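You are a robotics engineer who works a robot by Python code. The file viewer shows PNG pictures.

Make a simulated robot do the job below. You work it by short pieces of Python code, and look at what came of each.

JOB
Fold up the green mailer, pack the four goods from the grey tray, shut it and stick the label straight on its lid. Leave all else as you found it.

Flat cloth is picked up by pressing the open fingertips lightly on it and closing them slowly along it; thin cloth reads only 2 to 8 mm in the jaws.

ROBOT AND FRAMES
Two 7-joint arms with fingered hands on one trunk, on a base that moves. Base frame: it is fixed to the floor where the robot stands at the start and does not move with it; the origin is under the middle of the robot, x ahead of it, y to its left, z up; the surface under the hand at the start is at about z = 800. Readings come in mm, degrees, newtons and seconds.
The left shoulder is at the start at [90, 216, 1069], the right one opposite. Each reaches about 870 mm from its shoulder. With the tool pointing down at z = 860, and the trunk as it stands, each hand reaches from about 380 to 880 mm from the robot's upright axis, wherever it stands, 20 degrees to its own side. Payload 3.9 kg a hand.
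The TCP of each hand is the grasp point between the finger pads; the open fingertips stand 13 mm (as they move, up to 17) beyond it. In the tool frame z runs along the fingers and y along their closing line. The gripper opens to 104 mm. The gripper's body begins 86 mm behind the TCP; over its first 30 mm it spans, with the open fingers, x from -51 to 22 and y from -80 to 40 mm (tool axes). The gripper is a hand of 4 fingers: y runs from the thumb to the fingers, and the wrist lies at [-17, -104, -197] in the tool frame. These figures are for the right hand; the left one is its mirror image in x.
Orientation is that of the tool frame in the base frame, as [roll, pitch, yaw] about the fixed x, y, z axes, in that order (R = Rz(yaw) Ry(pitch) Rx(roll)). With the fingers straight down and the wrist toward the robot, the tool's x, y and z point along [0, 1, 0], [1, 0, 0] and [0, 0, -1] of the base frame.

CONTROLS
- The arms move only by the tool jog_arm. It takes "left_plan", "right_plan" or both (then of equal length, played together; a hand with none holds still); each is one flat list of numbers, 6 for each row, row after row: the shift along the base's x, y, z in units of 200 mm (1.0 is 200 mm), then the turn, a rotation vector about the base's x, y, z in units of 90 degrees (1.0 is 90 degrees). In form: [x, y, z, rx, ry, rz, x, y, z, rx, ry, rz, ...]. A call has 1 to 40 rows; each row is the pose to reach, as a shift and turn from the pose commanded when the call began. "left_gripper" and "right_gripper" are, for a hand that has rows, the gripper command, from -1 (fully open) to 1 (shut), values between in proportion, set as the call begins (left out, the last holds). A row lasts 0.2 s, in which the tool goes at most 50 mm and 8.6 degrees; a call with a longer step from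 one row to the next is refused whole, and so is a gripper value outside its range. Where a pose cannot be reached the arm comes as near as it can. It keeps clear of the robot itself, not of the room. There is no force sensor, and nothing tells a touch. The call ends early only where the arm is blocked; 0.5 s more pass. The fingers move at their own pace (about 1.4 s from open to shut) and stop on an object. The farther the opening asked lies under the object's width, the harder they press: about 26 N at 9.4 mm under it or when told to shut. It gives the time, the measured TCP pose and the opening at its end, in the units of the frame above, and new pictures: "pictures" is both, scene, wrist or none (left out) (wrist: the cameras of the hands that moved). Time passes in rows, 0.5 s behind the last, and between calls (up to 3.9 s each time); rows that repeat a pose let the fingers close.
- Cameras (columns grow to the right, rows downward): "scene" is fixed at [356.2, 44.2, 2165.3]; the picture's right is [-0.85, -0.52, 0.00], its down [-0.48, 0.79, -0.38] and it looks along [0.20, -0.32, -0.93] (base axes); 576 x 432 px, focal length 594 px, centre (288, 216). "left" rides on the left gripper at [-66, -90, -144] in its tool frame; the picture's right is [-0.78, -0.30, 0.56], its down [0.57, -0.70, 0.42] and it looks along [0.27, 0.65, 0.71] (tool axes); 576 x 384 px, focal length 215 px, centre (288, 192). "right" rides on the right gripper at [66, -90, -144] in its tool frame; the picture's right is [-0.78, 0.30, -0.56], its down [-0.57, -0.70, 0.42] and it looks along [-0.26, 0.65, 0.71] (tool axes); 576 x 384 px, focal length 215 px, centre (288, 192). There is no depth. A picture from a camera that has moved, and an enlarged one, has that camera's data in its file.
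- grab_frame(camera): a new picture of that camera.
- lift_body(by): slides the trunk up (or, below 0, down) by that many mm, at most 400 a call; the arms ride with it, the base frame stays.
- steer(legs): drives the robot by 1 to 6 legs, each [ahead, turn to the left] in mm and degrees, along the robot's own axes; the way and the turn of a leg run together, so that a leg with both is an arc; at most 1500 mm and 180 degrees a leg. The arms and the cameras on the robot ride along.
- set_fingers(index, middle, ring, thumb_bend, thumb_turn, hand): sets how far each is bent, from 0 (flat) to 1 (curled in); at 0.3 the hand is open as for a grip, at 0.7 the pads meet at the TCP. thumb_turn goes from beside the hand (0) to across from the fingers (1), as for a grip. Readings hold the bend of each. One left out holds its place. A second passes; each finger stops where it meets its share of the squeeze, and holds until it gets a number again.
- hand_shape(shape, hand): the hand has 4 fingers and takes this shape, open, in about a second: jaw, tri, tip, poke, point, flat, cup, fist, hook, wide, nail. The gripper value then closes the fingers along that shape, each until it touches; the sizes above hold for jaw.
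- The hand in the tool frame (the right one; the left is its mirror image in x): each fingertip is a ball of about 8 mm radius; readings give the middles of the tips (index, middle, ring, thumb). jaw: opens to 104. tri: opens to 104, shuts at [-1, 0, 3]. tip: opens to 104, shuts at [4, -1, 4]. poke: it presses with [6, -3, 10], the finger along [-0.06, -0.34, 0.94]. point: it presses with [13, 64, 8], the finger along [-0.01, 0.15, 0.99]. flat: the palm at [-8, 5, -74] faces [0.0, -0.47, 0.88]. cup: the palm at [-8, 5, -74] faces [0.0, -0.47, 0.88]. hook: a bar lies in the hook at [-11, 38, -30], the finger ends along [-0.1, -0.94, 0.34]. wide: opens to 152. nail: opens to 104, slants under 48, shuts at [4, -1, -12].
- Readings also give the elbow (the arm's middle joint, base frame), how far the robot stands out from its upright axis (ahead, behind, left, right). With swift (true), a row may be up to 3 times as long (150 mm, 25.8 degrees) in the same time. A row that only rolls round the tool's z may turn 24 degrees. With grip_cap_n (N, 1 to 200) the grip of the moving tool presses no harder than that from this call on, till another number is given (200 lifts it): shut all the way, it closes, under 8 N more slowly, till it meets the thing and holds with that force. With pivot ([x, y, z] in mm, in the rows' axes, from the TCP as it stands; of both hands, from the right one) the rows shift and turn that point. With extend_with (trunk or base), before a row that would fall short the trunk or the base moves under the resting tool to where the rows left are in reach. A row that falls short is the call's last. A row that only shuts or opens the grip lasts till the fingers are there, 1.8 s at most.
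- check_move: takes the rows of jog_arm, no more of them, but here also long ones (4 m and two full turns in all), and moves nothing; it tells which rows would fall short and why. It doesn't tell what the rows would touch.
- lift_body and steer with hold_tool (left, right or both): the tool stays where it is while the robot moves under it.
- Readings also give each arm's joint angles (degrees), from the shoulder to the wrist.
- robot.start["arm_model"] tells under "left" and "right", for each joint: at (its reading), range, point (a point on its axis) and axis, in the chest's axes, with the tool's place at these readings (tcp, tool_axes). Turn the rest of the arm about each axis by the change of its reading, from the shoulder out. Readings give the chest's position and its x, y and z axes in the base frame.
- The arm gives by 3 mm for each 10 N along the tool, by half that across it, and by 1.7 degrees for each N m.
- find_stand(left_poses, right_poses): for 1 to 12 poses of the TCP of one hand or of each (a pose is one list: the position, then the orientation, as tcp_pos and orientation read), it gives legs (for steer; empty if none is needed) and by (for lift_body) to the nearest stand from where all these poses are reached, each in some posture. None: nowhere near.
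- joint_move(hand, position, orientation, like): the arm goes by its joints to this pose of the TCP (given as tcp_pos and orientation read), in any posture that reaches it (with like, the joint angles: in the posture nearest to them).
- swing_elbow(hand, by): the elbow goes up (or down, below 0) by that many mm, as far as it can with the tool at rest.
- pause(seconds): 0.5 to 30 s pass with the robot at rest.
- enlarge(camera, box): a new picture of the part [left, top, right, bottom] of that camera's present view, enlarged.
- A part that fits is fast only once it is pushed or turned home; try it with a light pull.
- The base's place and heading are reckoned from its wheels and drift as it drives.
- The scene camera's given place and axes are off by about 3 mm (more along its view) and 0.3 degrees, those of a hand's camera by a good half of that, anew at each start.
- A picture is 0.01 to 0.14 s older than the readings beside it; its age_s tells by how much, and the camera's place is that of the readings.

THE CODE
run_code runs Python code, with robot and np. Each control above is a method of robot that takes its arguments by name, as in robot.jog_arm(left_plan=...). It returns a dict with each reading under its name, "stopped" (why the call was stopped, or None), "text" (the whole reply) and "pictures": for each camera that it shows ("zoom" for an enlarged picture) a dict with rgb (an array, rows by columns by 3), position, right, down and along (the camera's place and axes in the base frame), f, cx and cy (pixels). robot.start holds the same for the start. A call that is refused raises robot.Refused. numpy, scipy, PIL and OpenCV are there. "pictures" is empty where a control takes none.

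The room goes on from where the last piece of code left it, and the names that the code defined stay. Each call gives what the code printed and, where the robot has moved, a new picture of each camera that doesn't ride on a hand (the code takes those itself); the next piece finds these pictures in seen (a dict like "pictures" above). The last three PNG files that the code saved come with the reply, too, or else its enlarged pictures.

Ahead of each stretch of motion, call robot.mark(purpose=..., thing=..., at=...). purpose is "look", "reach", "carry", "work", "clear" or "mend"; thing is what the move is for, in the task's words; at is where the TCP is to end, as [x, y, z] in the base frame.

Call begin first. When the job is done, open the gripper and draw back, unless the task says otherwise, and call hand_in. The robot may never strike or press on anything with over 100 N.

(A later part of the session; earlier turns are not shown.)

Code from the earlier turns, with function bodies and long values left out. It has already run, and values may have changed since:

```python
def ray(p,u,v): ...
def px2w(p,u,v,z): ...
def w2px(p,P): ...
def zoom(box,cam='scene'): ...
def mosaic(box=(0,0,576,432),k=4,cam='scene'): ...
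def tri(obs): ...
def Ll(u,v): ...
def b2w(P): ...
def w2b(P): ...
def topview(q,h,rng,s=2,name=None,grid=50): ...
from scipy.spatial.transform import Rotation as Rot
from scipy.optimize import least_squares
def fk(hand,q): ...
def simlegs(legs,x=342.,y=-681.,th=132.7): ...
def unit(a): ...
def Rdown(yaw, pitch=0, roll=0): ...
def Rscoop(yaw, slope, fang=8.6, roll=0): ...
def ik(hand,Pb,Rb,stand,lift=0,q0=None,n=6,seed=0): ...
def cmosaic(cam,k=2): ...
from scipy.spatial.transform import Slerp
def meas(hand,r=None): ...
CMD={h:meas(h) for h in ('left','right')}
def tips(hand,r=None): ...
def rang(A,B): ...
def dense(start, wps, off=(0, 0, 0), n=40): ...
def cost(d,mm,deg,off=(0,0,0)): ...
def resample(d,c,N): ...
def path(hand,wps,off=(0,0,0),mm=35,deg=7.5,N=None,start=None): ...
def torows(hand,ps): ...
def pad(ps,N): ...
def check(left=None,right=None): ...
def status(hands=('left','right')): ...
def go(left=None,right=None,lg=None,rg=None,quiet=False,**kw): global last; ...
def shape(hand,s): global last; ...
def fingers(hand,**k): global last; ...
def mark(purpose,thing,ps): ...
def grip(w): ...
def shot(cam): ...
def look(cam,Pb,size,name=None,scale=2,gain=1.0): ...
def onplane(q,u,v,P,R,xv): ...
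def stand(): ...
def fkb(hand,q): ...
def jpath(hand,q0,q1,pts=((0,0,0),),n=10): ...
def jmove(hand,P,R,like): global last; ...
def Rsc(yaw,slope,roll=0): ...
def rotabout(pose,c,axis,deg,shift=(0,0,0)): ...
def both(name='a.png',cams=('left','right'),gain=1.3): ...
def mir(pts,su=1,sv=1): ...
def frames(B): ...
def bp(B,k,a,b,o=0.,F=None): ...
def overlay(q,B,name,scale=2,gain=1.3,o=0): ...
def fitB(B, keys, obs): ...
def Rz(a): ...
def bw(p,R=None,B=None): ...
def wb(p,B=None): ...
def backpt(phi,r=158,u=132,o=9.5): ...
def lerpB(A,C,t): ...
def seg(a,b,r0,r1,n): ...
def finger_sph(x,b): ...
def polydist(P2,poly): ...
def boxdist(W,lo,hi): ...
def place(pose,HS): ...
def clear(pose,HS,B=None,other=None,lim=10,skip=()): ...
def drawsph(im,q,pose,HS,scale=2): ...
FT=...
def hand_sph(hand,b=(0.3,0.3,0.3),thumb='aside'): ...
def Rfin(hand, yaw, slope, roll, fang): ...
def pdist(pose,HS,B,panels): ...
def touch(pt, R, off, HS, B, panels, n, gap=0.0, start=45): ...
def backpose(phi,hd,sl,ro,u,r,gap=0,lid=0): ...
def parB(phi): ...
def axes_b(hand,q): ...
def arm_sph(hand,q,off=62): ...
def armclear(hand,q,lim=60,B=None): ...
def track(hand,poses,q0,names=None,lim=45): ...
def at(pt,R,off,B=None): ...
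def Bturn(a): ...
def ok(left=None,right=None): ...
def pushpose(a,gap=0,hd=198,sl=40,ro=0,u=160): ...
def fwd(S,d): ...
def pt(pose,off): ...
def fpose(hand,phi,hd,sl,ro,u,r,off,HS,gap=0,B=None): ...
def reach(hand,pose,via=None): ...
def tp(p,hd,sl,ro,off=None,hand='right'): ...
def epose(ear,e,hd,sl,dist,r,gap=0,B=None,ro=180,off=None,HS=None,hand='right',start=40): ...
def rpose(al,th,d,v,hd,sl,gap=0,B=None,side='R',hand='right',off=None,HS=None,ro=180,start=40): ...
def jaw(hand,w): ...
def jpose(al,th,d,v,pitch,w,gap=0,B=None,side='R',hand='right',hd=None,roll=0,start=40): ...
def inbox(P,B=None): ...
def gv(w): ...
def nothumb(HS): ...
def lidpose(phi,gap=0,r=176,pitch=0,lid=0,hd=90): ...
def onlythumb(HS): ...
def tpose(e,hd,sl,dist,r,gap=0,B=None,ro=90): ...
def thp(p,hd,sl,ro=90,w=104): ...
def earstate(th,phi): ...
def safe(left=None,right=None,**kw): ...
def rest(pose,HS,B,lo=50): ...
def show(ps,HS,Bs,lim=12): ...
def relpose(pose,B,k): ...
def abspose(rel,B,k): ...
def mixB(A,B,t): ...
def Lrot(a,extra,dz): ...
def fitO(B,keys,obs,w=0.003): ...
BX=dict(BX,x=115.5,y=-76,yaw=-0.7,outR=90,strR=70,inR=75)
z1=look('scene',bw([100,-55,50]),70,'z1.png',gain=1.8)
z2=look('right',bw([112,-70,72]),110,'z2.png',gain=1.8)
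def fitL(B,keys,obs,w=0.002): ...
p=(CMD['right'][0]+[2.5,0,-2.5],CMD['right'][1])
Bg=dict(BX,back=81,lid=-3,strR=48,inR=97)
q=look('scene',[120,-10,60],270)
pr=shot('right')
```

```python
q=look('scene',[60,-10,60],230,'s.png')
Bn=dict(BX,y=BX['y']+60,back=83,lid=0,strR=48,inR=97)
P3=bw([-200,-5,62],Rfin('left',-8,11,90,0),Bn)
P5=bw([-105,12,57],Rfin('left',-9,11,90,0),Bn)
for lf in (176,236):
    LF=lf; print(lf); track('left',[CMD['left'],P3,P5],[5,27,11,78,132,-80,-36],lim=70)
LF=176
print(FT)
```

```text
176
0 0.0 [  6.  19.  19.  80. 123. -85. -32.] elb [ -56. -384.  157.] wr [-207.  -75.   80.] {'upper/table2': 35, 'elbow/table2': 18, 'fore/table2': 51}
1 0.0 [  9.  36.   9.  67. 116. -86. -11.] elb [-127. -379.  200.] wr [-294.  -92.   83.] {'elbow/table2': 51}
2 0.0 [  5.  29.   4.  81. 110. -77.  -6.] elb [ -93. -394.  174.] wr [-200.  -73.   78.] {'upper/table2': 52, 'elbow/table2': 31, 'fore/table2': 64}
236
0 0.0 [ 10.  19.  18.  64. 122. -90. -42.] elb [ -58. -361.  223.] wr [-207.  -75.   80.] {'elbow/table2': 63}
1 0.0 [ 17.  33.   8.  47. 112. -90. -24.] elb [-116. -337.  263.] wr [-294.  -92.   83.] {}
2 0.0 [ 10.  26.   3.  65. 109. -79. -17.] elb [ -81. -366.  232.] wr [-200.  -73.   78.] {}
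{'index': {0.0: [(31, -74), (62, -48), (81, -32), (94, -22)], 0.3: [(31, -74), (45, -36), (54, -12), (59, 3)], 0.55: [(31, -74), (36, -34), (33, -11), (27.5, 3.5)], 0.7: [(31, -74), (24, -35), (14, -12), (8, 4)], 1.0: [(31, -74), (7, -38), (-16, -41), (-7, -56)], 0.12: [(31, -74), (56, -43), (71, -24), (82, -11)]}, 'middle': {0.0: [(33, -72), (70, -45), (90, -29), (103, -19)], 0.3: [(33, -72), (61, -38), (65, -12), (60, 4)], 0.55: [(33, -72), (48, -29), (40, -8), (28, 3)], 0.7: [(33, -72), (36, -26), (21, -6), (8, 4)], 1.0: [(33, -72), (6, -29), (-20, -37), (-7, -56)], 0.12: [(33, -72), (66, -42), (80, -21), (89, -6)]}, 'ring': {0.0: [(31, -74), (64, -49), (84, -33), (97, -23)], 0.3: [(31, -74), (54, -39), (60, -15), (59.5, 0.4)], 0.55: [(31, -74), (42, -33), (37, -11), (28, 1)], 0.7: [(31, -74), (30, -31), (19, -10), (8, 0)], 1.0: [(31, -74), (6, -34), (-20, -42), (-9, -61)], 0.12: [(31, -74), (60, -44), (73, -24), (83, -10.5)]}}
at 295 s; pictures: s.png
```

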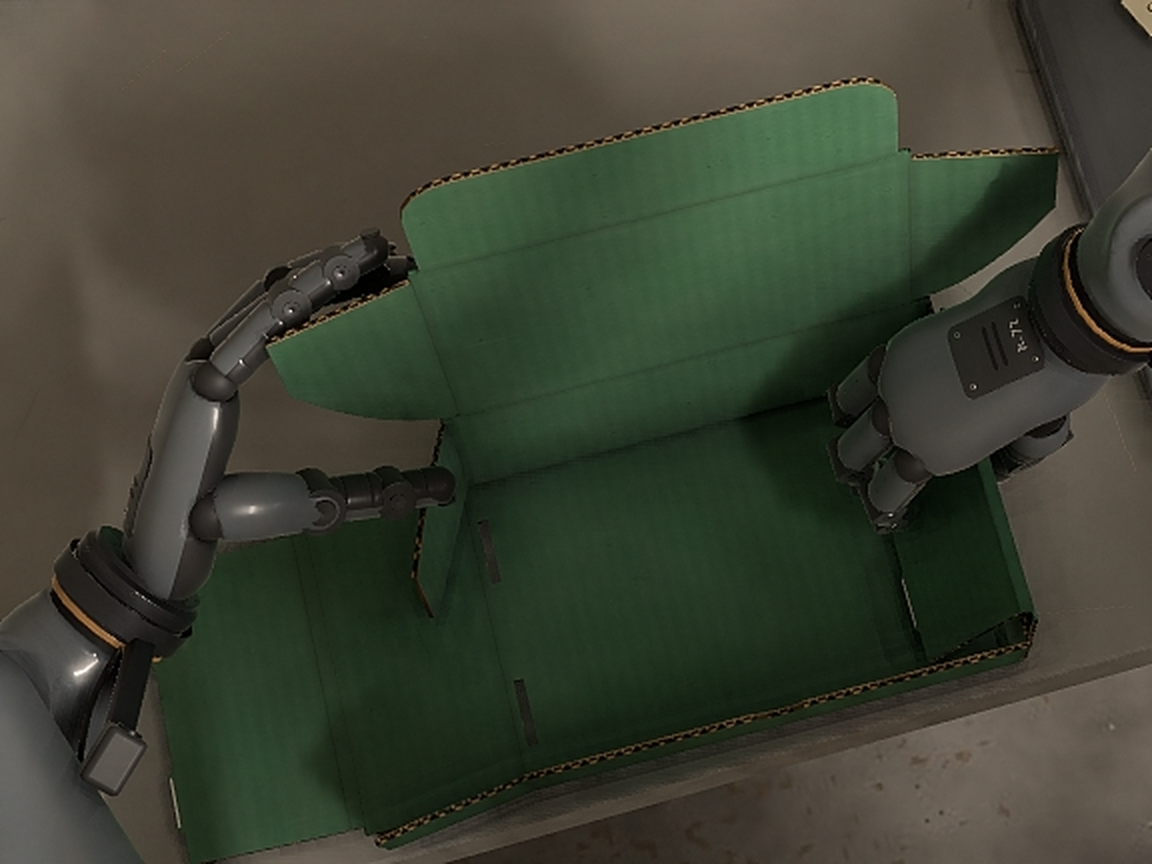

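```python
P0,R0=CMD['left']; Rm=Slerp([0,1],Rot.from_matrix([R0,P3[1]]))
L=path('left',[(P0+[-58,-3,2],Rm(0.15).as_matrix()),(P3[0]+[0,12,40],Rm(0.7).as_matrix()),P3],mm=20,deg=6)
Rs=[CMD['right']]*4+path('right',[(CMD['right'][0]+[0,60,0],CMD['right'][1])],N=5)
print(len(L),len(Rs))
mark('reach','front and back wall of the mailer',L)
safe(left=L,right=Rs)
q=look('scene',[120,20,60],270); overlay(q,Bn,'os.png')
pr=shot('right'); overlay(pr,Bn,'or.png'); pl=shot('left'); overlay(pl,Bn,'ol.png')
```

```text
9 9
["left joints allow a turn about the tool's z of: [30.0, -140.0]", "right joints allow a turn about the tool's z of: [30.0, -360.0]"]
left tcp [-82.5 -18.   62.2] err [2.1 0.6 0.2] rot 0.3 w 152.1 q [ 10.  41.   2.  65. 122. -83. -14.] elb [-141. -379.  216.]
   tips [[-83.1, 73.1, 81.4], [-81.8, 82.1, 54.1], [-93.0, 77.6, 28.8], [-105.5, -88.4, 44.2]] tool [[-15.8, 90.0, -18.0], [11.1, 99.0, -12.9], [37.9, 92.7, -18.3], [19.7, -73.2, -8.3]] bend [0.04, 0.05, 0.05, 0.1, 1.0]
right tcp [226.2 -10.7  44.7] err [ 0.6 -0.8 -2.3] rot 0.8 w 36.8 q [  82.   51. -112.   96.  -50.   19.  123.] elb [600. -85. 434.]
   tips [[190.7, -21.2, 39.1], [191.3, -0.3, 35.8], [193.8, 21.2, 41.5], [242.2, -10.6, 41.5]] tool [[10.6, 35.5, 5.2], [-10.3, 35.0, 8.6], [-31.8, 32.5, 2.9], [-0.1, -15.9, 3.4]] bend [0.48, 0.46, 0.5, 0.66, 1.0]
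at 297 s; pictures: scene, os.png, or.png, ol.png
```

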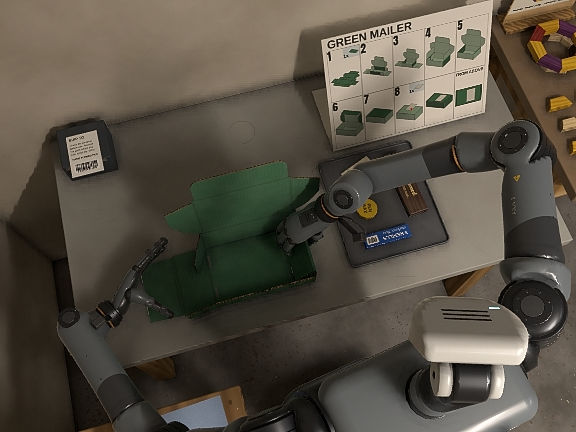

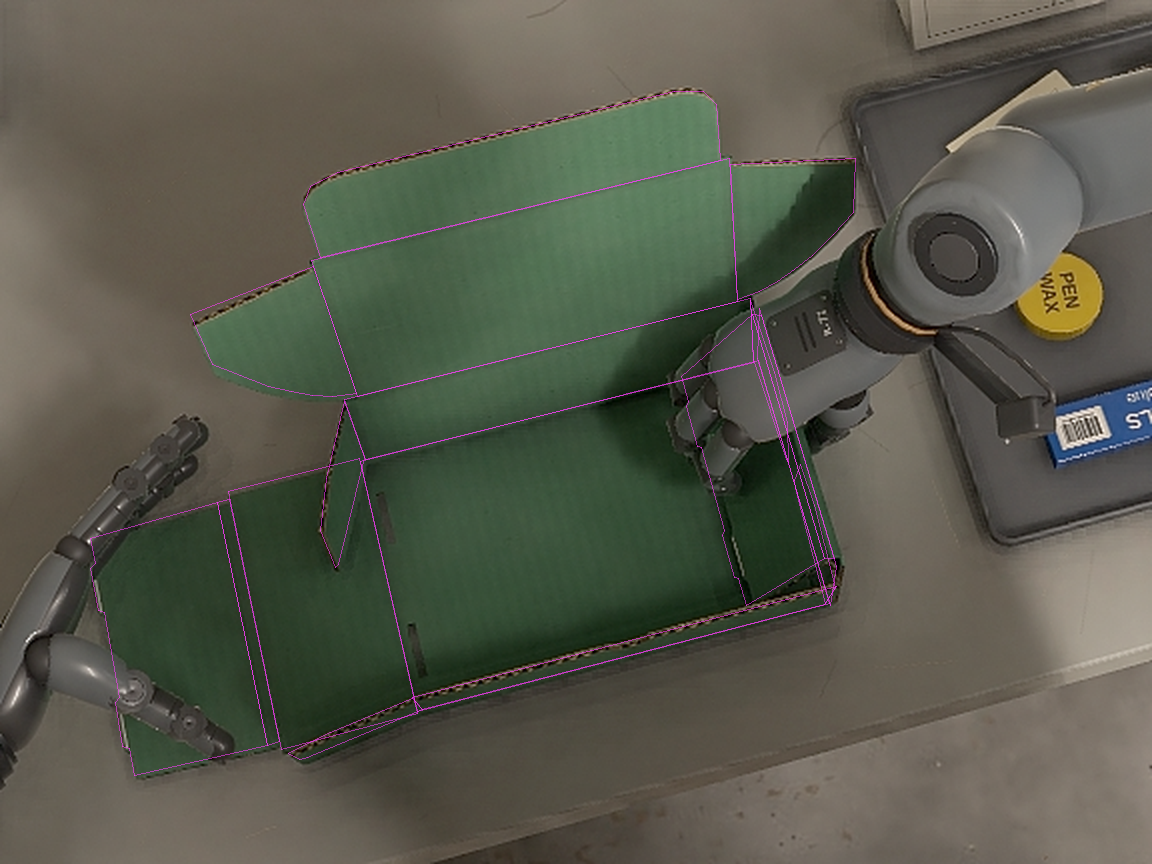

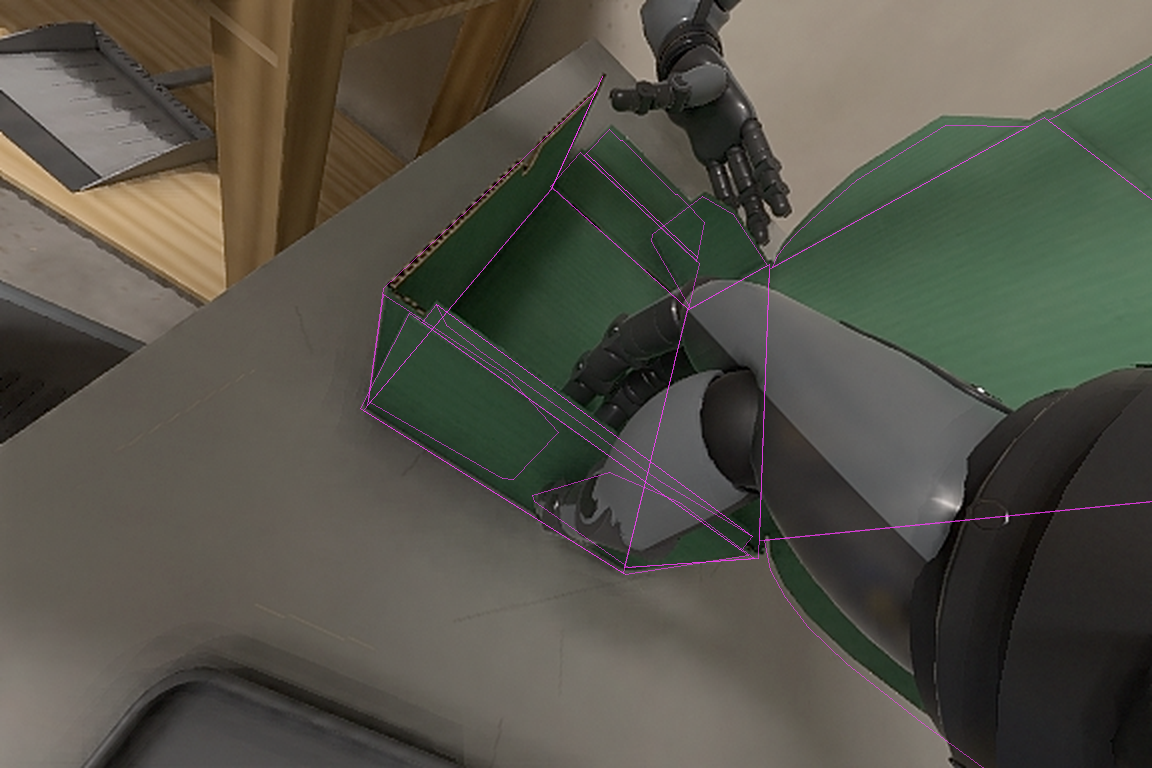

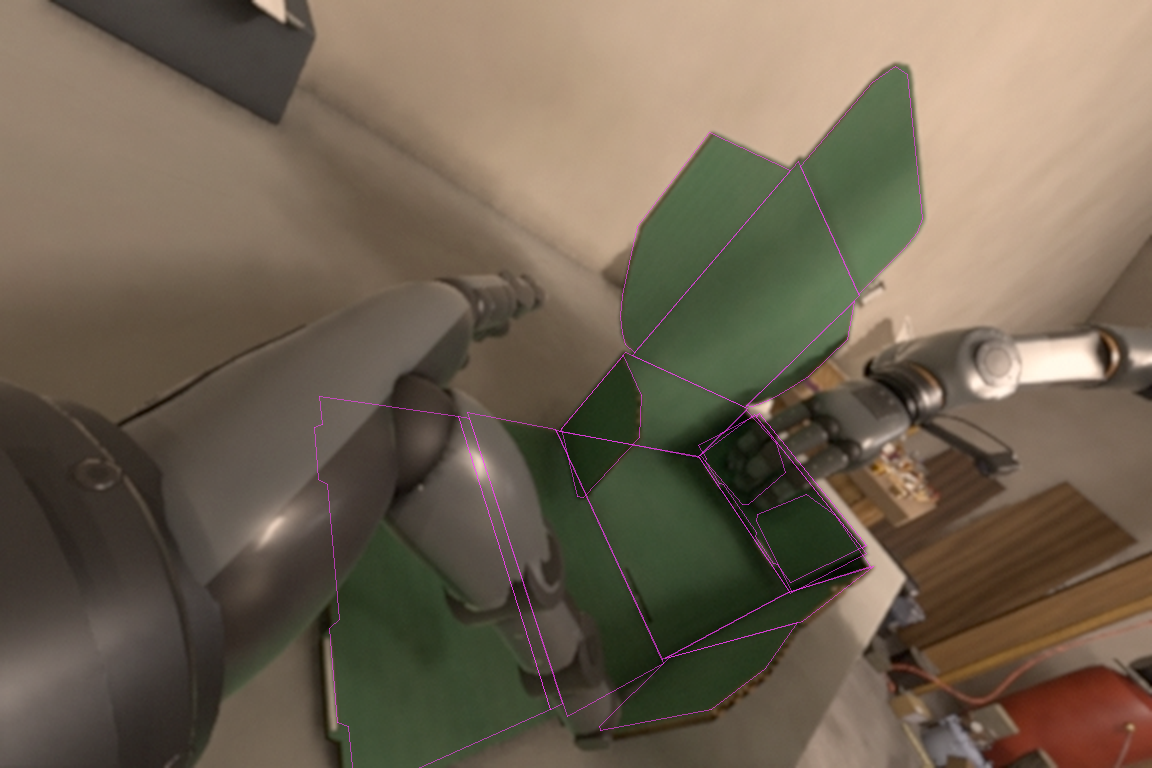

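```python
BX=dict(Bn,front=81.5,dustL=0)
def wideL(b=0.05,tip=(19.7,-76,-10)):
    S,N=nothumb(hand_sph('left',(b,b,b),104)); s=seg((-4,-36,-104),(9,-58,-56),20,14,4)+seg((9,-58,-56),tip,13,8.5,5)[1:]
    return np.vstack([S,np.array(s,float)]),list(N)+['thumb']*(len(s)-1)+['thumbtip']
HW=wideL(); TW=np.array([19.7,-76,-10]); IW=np.array([-15.8,90,-18])
def wp(p,hd,ro=80,sl=11): return at(p,Rfin('left',hd,sl,ro,0),TW)
def earFL_for(pose,HS,B):
    for e in np.arange(120,-10,-1.):
        if pdist(pose,onlythumb(HS),dict(B,earFL=e),('earFL',))[0]<0: return e+1
    return -8
KW=[wp([-215,-108,54],-6,84),wp([-172,-119,58],-4),wp([-162,-92,59],-4),wp([-152,-70,59],-6),wp([-140,-62,59],-9),wp([-135,-61,59],-11.5)]
for p in KW:
    e=earFL_for(p,HW,BX); print(inbox(pt(p,TW)[0]).round(),inbox(pt(p,IW)[0]).round(),e,clear(p,HW,dict(BX,earFL=e),lim=14))
track('left',KW[1::2],[10,41,2,65,122,-83,-14],lim=50)
```

```text
[-215. -108.   54.] [-202.   60.   73.] -8 {'ring/inL': 13, 'ringtip/inL': 12}
[-172. -119.   58.] [-167.   51.   66.] -8 {'thumb/earFL': 7, 'ring/outL': 7, 'ringtip/outL': 5, 'ring/strL': 8, 'ringtip/strL': 13, 'ring/inL': 10, 'ring/table': 10, 'ringtip/table': 8}
[-162.  -92.   59.] [-157.   78.   67.] 13.0 {'thumb/earFL': 1, 'thumbtip/earFL': 9, 'ring/outL': 8, 'ringtip/outL': 6, 'ring/strL': 12, 'ring/inL': 14, 'ring/table': 11, 'ringtip/table': 9}
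[-152.  -70.   59.] [-141.   99.   67.] 36.0 {'thumb/earFL': 1, 'thumbtip/earFL': 1, 'ring/outL': 9, 'ringtip/outL': 13, 'ring/table': 11, 'ringtip/table': 9}
[-140.  -62.   59.] [-120.  107.   67.] 58.0 {'index/back': 10, 'indextip/back': 13, 'thumb/earFL': 4, 'thumbtip/earFL': 0, 'index/earBL': 10, 'indextip/earBL': 13, 'index/dustL': 8, 'ring/outL': 12, 'ring/table': 11, 'ringtip/table': 9}
[-135.  -61.   59.] [-108.  107.   67.] 67.0 {'index/back': 2, 'indextip/back': 12, 'middle/back': 9, 'ring/back': 10, 'index/lid': 8, 'thumb/earFL': 5, 'thumbtip/earFL': 0, 'index/earBL': 2, 'indextip/earBL': 13, 'middle/earBL': 9, 'ring/earBL': 10, 'index/dustL': 3, 'ring/outL': 12, 'ring/table': 11, 'ringtip/table': 9}
0 0.0 [ -7.  34.  10.  92. 109. -75.   6.] elb [-108. -461.  183.] wr [-241. -145.  101.] {'elbow/table2': 45}
1 0.0 [  1.  33.   5.  86. 107. -74.   7.] elb [-108. -415.  181.] wr [-221.  -90.  102.] {'elbow/table2': 44}
2 0.0 [  5.  33.   1.  84. 108. -75.   5.] elb [-111. -394.  185.] wr [-204.  -64.  102.] {'elbow/table2': 47}
at 297 s; pictures: none, as the robot has not moved
```

```python
KW2=[pt((p[0]+[0,0,1],p[1]),TW) for p in KW]
L=path('left',KW2,off=TW,mm=15); print(len(L))
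mark('reach','front and back wall of the mailer',L)
safe(left=L)
mark('work','right inner wall of the mailer',CMD['right'][0])
fingers('right',index=0.40,middle=0.40,ring=0.41); status()
Bg=dict(BX,earFL=67)
q=look('scene',[120,20,60],230); overlay(q,Bg,'os.png')
z2=look('right',bw([112,-70,72]),110,'z2.png',gain=1.8); pl=shot('left'); overlay(pl,Bg,'ol.png')
```

```text
10
["left joints allow a turn about the tool's z of: [60.0, -140.0]"]
left tcp [ 6.8 -1.4 64.5] err [-0.3 -0.2  0.3] rot 0.6 w 151.6 q [  8.  41.  -7.  82. 117. -70.   2.] elb [-140. -390.  209.]
   tips [[9.7, 91.6, 67.9], [10.2, 95.8, 39.4], [-2.1, 87.5, 15.6], [-18.5, -71.9, 58.7]] tool [[-15.8, 90.0, -18.0], [11.1, 99.0, -12.9], [37.9, 92.7, -18.3], [20.2, -71.9, -7.8]] bend [0.04, 0.05, 0.05, 0.07, 1.0]
left tcp [ 5.6 -1.6 63.8] err [-1.5 -0.4 -0.4] rot 0.4 w 152.3 q [  7.  41.  -7.  82. 117. -70.   2.] elb [-138. -392.  210.]
   tips [[8.0, 91.5, 67.1], [8.4, 95.6, 38.6], [-3.9, 87.2, 14.9], [-19.3, -72.2, 58.2]] tool [[-15.8, 90.0, -18.0], [11.1, 99.0, -12.9], [37.9, 92.7, -18.3], [20.2, -71.9, -7.8]] bend [0.04, 0.05, 0.05, 0.06, 1.0]
right tcp [225.  -10.6  42.8] err [-0.6 -0.7 -4.2] rot 0.7 w 50.4 q [  82.   51. -112.   96.  -50.   19.  123.] elb [600. -82. 434.]
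   tips [[178.9, -21.7, 37.4], [181.9, 0.0, 33.9], [181.9, 22.9, 39.0], [243.9, -8.8, 38.9]] tool [[11.4, 46.1, 4.9], [-10.4, 43.3, 8.4], [-33.3, 43.3, 3.3], [-1.8, -18.8, 4.1]] bend [0.4, 0.41, 0.42, 0.66, 1.0]
at 301 s; pictures: scene, os.png, z2.png, ol.png
```

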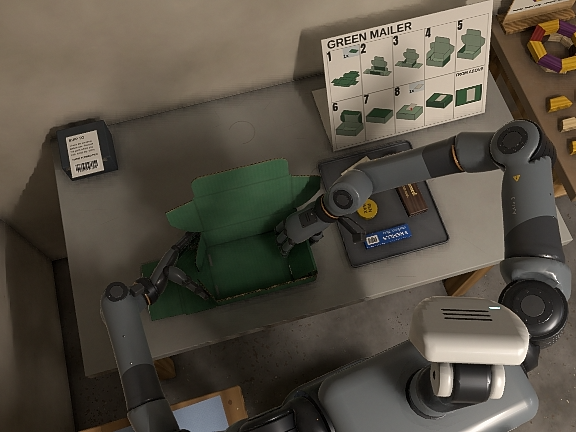

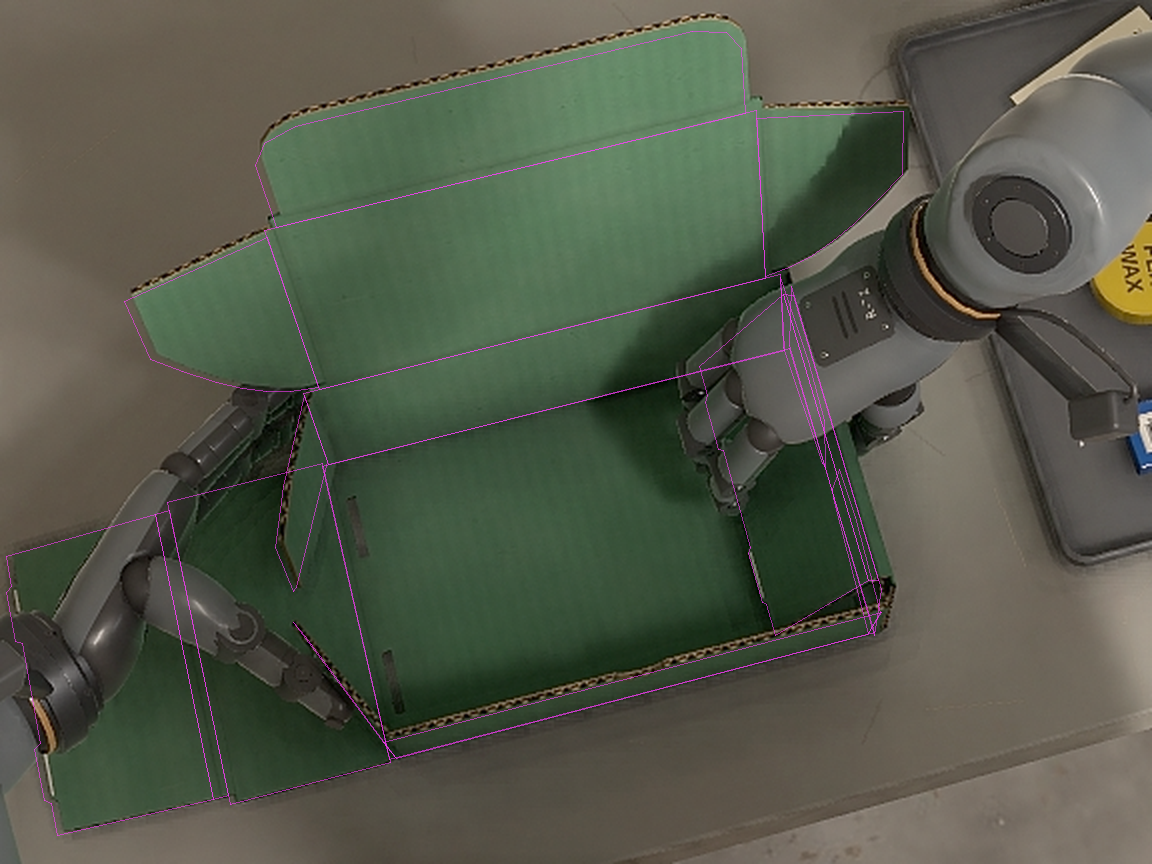

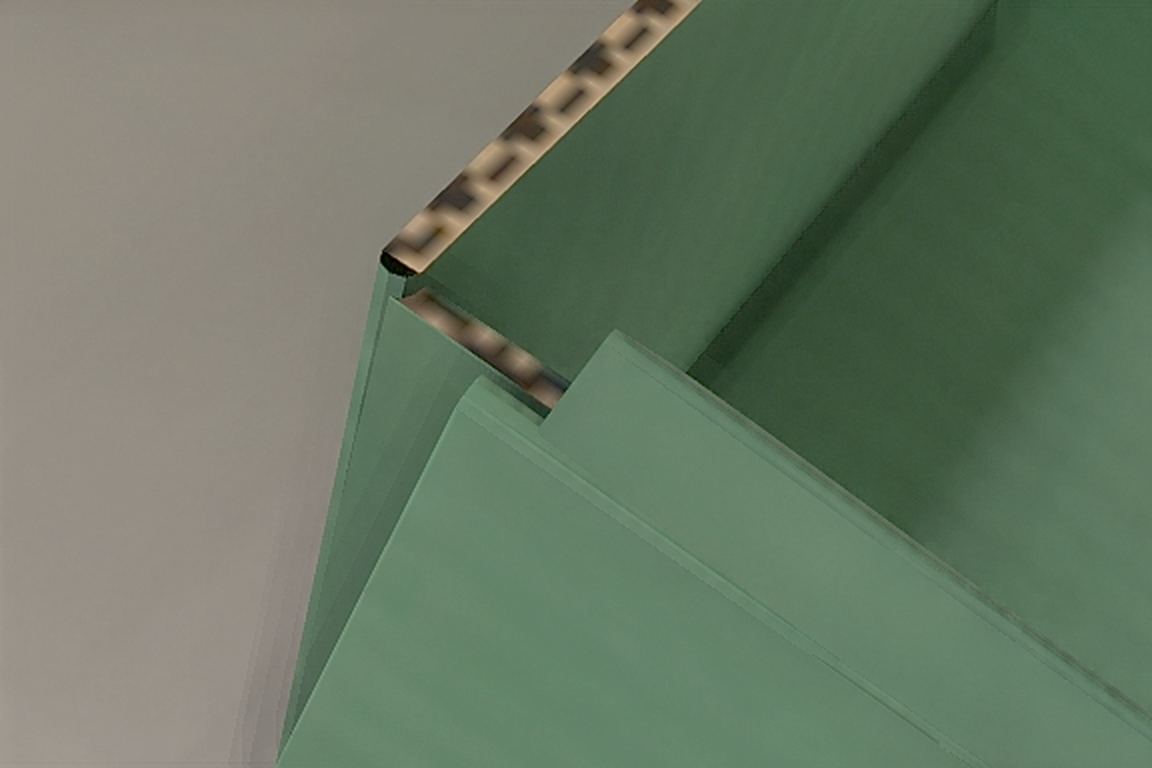

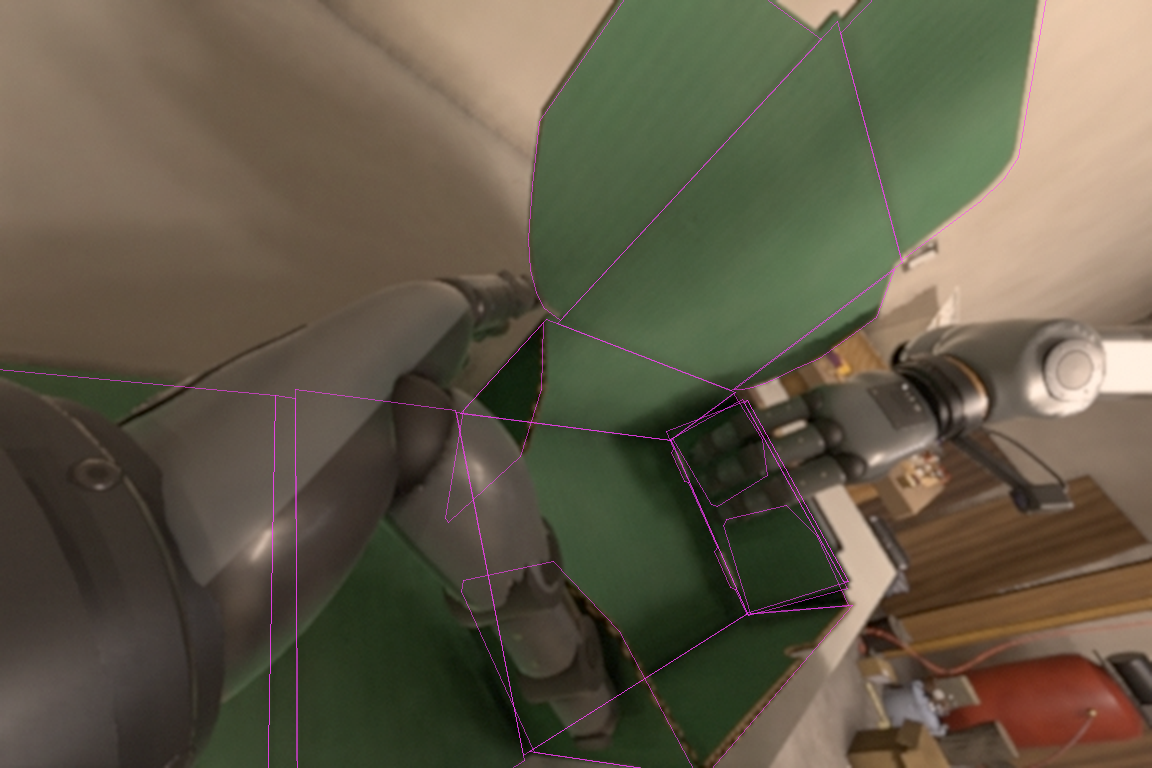

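```python
BX=dict(BX,x=BX['x']+1,y=BX['y']+1)
p=(CMD['left'][0]+[0,7,0],CMD['left'][1])
for b in (0.1,0.13,0.15,0.17,0.2):
    HS=wideL(b); print(b,rest(p,HS,BX,70))
```

```text
0.1 81.0
0.13 84.0
0.15 86.0
0.17 88.0
0.2 91.0
at 301 s; pictures: none, as the robot has not moved
```

```python
mark('work','front and back wall of the mailer',[p])
safe(left=path('left',[p],N=2),quiet=True)
fingers('left',index=0.18,middle=0.18,ring=0.18); status()
Bg=dict(BX,earFL=65,front=89,back=89)
q=look('scene',[120,20,60],230); overlay(q,Bg,'os.png')
z2=look('right',bw([112,-70,72]),110,'z2.png',gain=1.8); z1=look('scene',bw([100,-55,50]),70,'z1.png',gain=1.8)
```

```text
["left joints allow a turn about the tool's z of: [50.0, -130.0]"]
left tcp [ 7.3  6.3 64.8] err [0.2 0.4 0.6] rot 0.2 w 132.4 q [  8.  40.  -8.  81. 117. -70.   2.] elb [-134. -385.  208.]
   tips [[20.2, 76.9, 66.4], [17.8, 81.5, 41.1], [5.6, 76.5, 18.8], [-17.5, -64.4, 59.0]] tool [[-13.5, 70.5, -2.8], [10.9, 78.8, -1.1], [35.8, 75.6, -7.5], [20.2, -71.9, -7.8]] bend [0.21, 0.18, 0.18, 0.05, 1.0]
right tcp [225.3 -10.6  42.8] err [-0.3 -0.7 -4.2] rot 0.7 w 51.0 q [  82.   51. -112.   96.  -50.   19.  123.] elb [600. -82. 434.]
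   tips [[179.2, -21.8, 37.4], [184.2, 0.4, 33.9], [182.2, 22.9, 39.0], [244.1, -10.1, 39.0]] tool [[11.4, 46.1, 4.9], [-10.8, 41.2, 8.5], [-33.3, 43.3, 3.3], [-0.6, -18.8, 4.0]] bend [0.4, 0.42, 0.42, 0.66, 1.0]
at 303 s; pictures: scene, os.png, z2.png, z1.png
```

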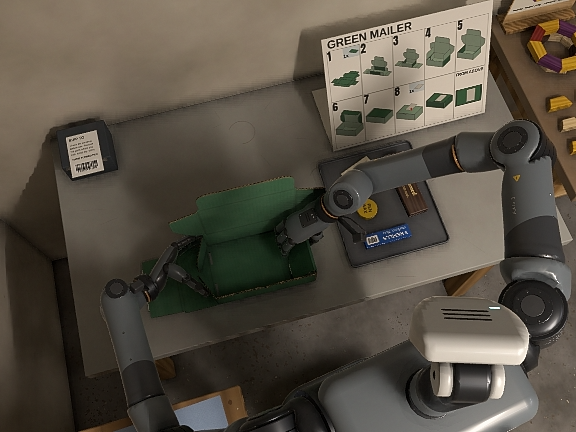

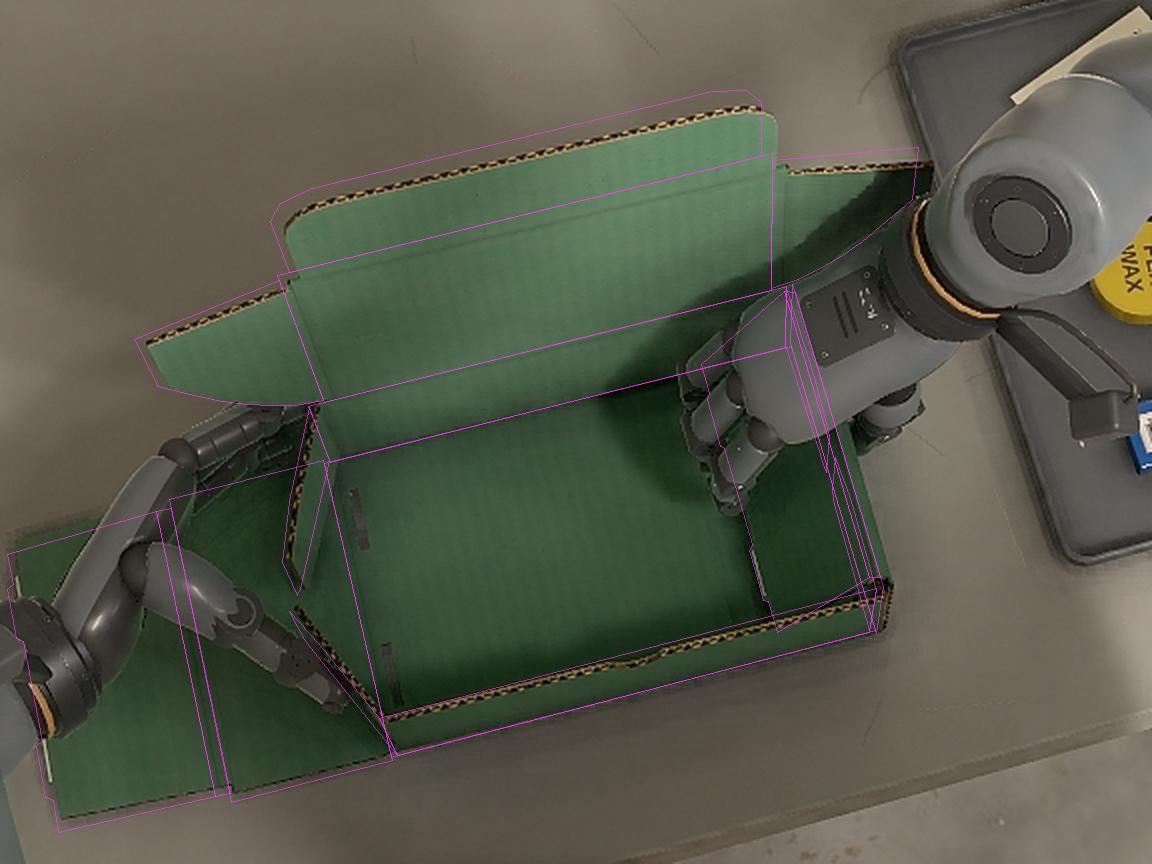

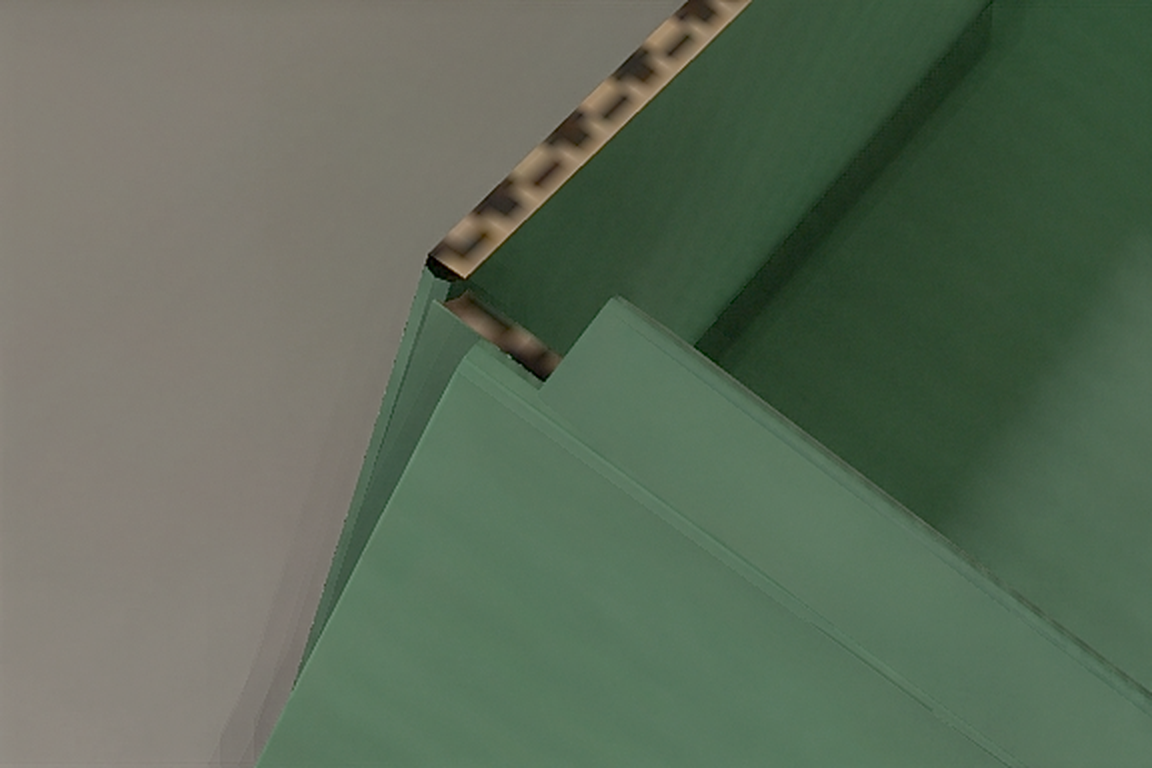

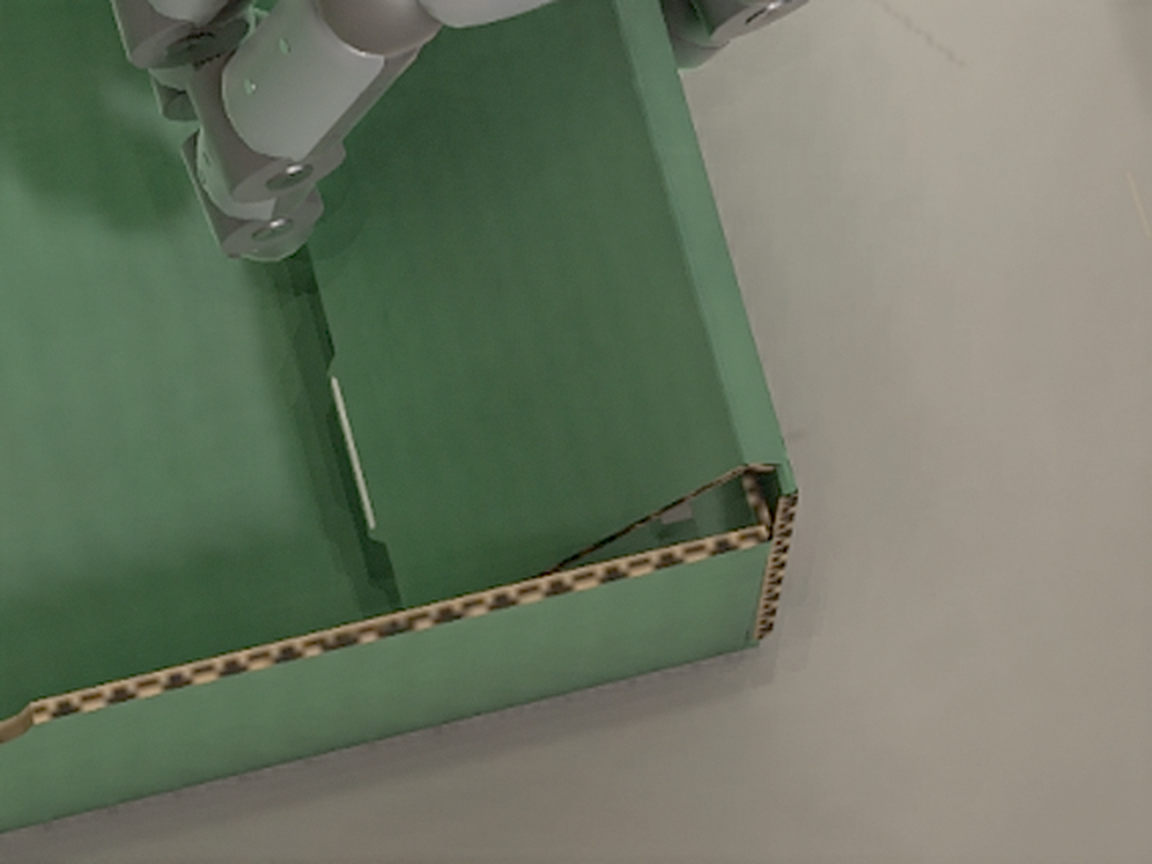

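```python
mark('work','right inner wall of the mailer',CMD['right'][0])
fingers('right',index=0.7,middle=0.7,ring=0.7); status()
q=look('scene',[120,20,60],230); overlay(q,Bg,'os.png')
z2=look('right',bw([112,-70,72]),110,'z2.png',gain=1.8); z1=look('scene',bw([100,-55,50]),70,'z1.png',gain=1.8)
```

```text
left tcp [ 7.5  6.2 64.8] err [0.5 0.4 0.6] rot 0.2 w 133.0 q [  8.  40.  -8.  81. 117. -70.   2.] elb [-134. -385.  208.]
   tips [[21.1, 78.2, 67.4], [17.9, 81.5, 41.3], [5.7, 76.5, 19.0], [-17.1, -64.5, 58.8]] tool [[-14.7, 71.8, -2.4], [10.9, 78.8, -1.1], [35.8, 75.6, -7.5], [20.2, -71.9, -7.8]] bend [0.2, 0.18, 0.18, 0.05, 1.0]
right tcp [225.2 -10.6  43. ] err [-0.3 -0.8 -4. ] rot 0.8 w 36.5 q [  82.   51. -112.   96.  -50.   19.  123.] elb [600. -82. 434.]
   tips [[194.5, -19.1, 35.6], [189.4, 0.2, 32.9], [199.5, 20.8, 39.8], [244.9, -10.0, 39.1]] tool [[8.6, 30.8, 7.1], [-10.7, 36.0, 9.7], [-31.4, 25.9, 3.0], [-0.7, -19.6, 4.1]] bend [0.5, 0.46, 0.55, 0.65, 1.0]
at 305 s; pictures: scene, os.png, z2.png, z1.png
```

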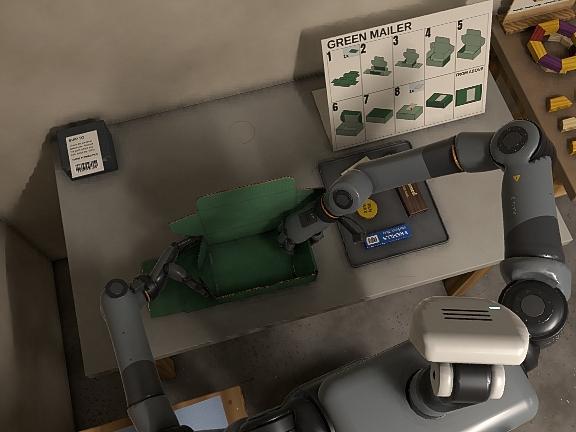

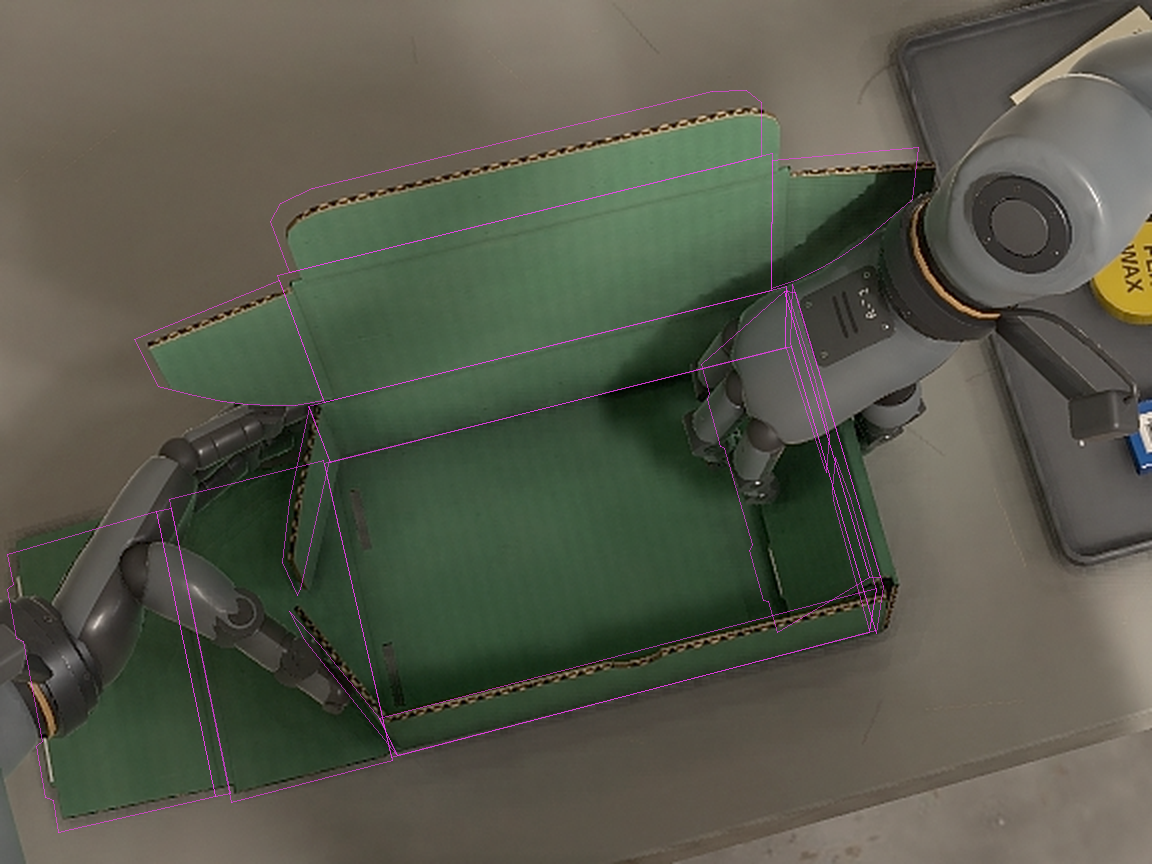

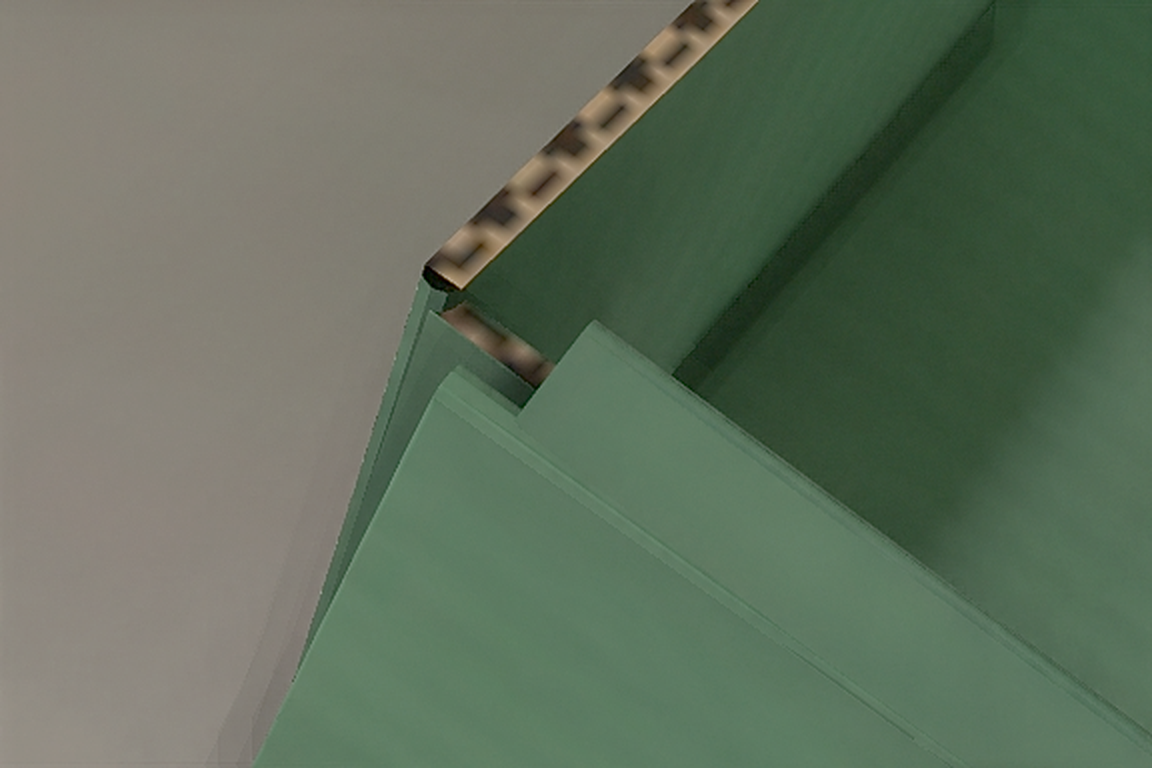

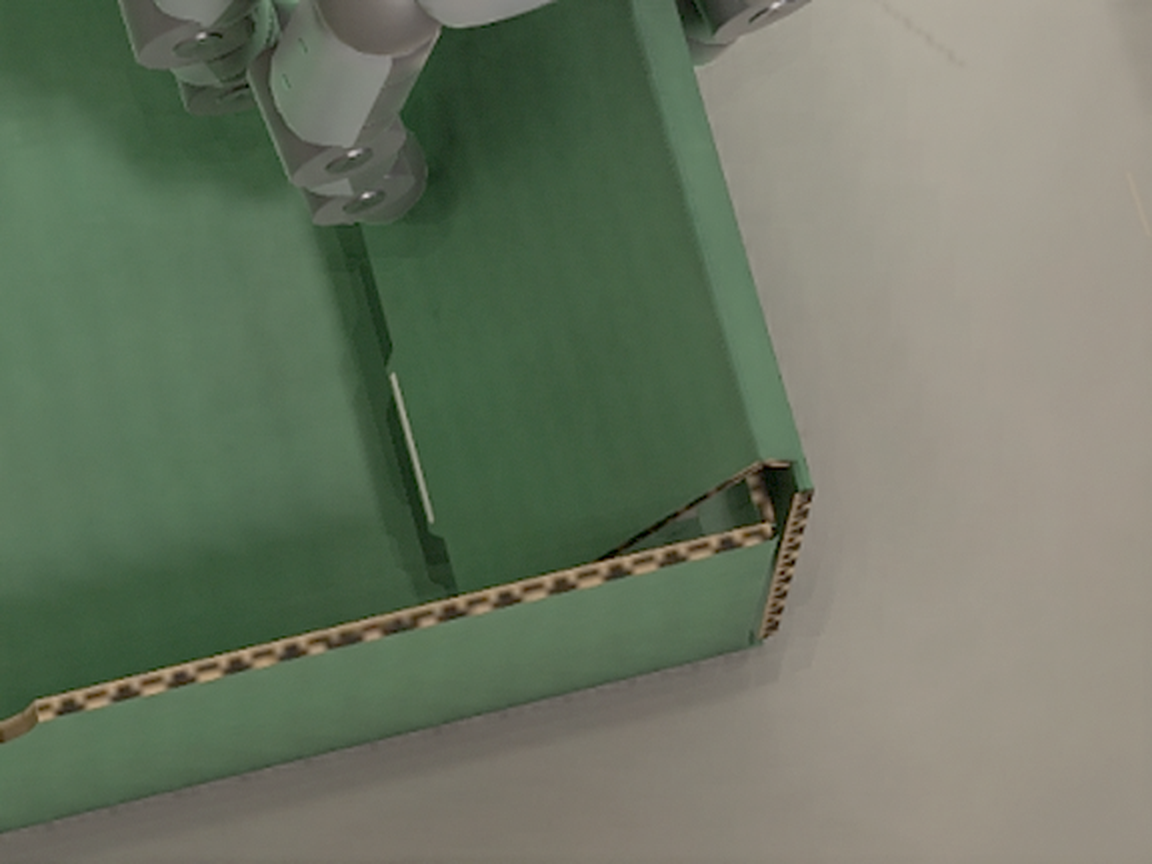

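```python
last=robot.pause(seconds=1.0); status(('right',))
z2=look('right',bw([112,-70,72]),110,'z2.png',gain=1.8); z1=look('scene',bw([100,-55,50]),70,'z1.png',gain=1.8)
z3=look('left',bw([100,20,45]),150,'z3.png',gain=2.0)
```

```text
right tcp [225.2 -10.6  43. ] err [-0.3 -0.8 -4. ] rot 0.8 w 35.9 q [  82.   51. -112.   96.  -50.   19.  123.] elb [600. -82. 434.]
   tips [[194.9, -18.9, 36.1], [189.4, 0.1, 34.3], [200.7, 21.5, 39.9], [244.9, -10.0, 39.1]] tool [[8.4, 30.4, 6.6], [-10.6, 36.0, 8.3], [-32.1, 24.7, 2.9], [-0.7, -19.6, 4.1]] bend [0.51, 0.46, 0.56, 0.65, 1.0]
at 306 s; pictures: scene, z2.png, z1.png, z3.png
```

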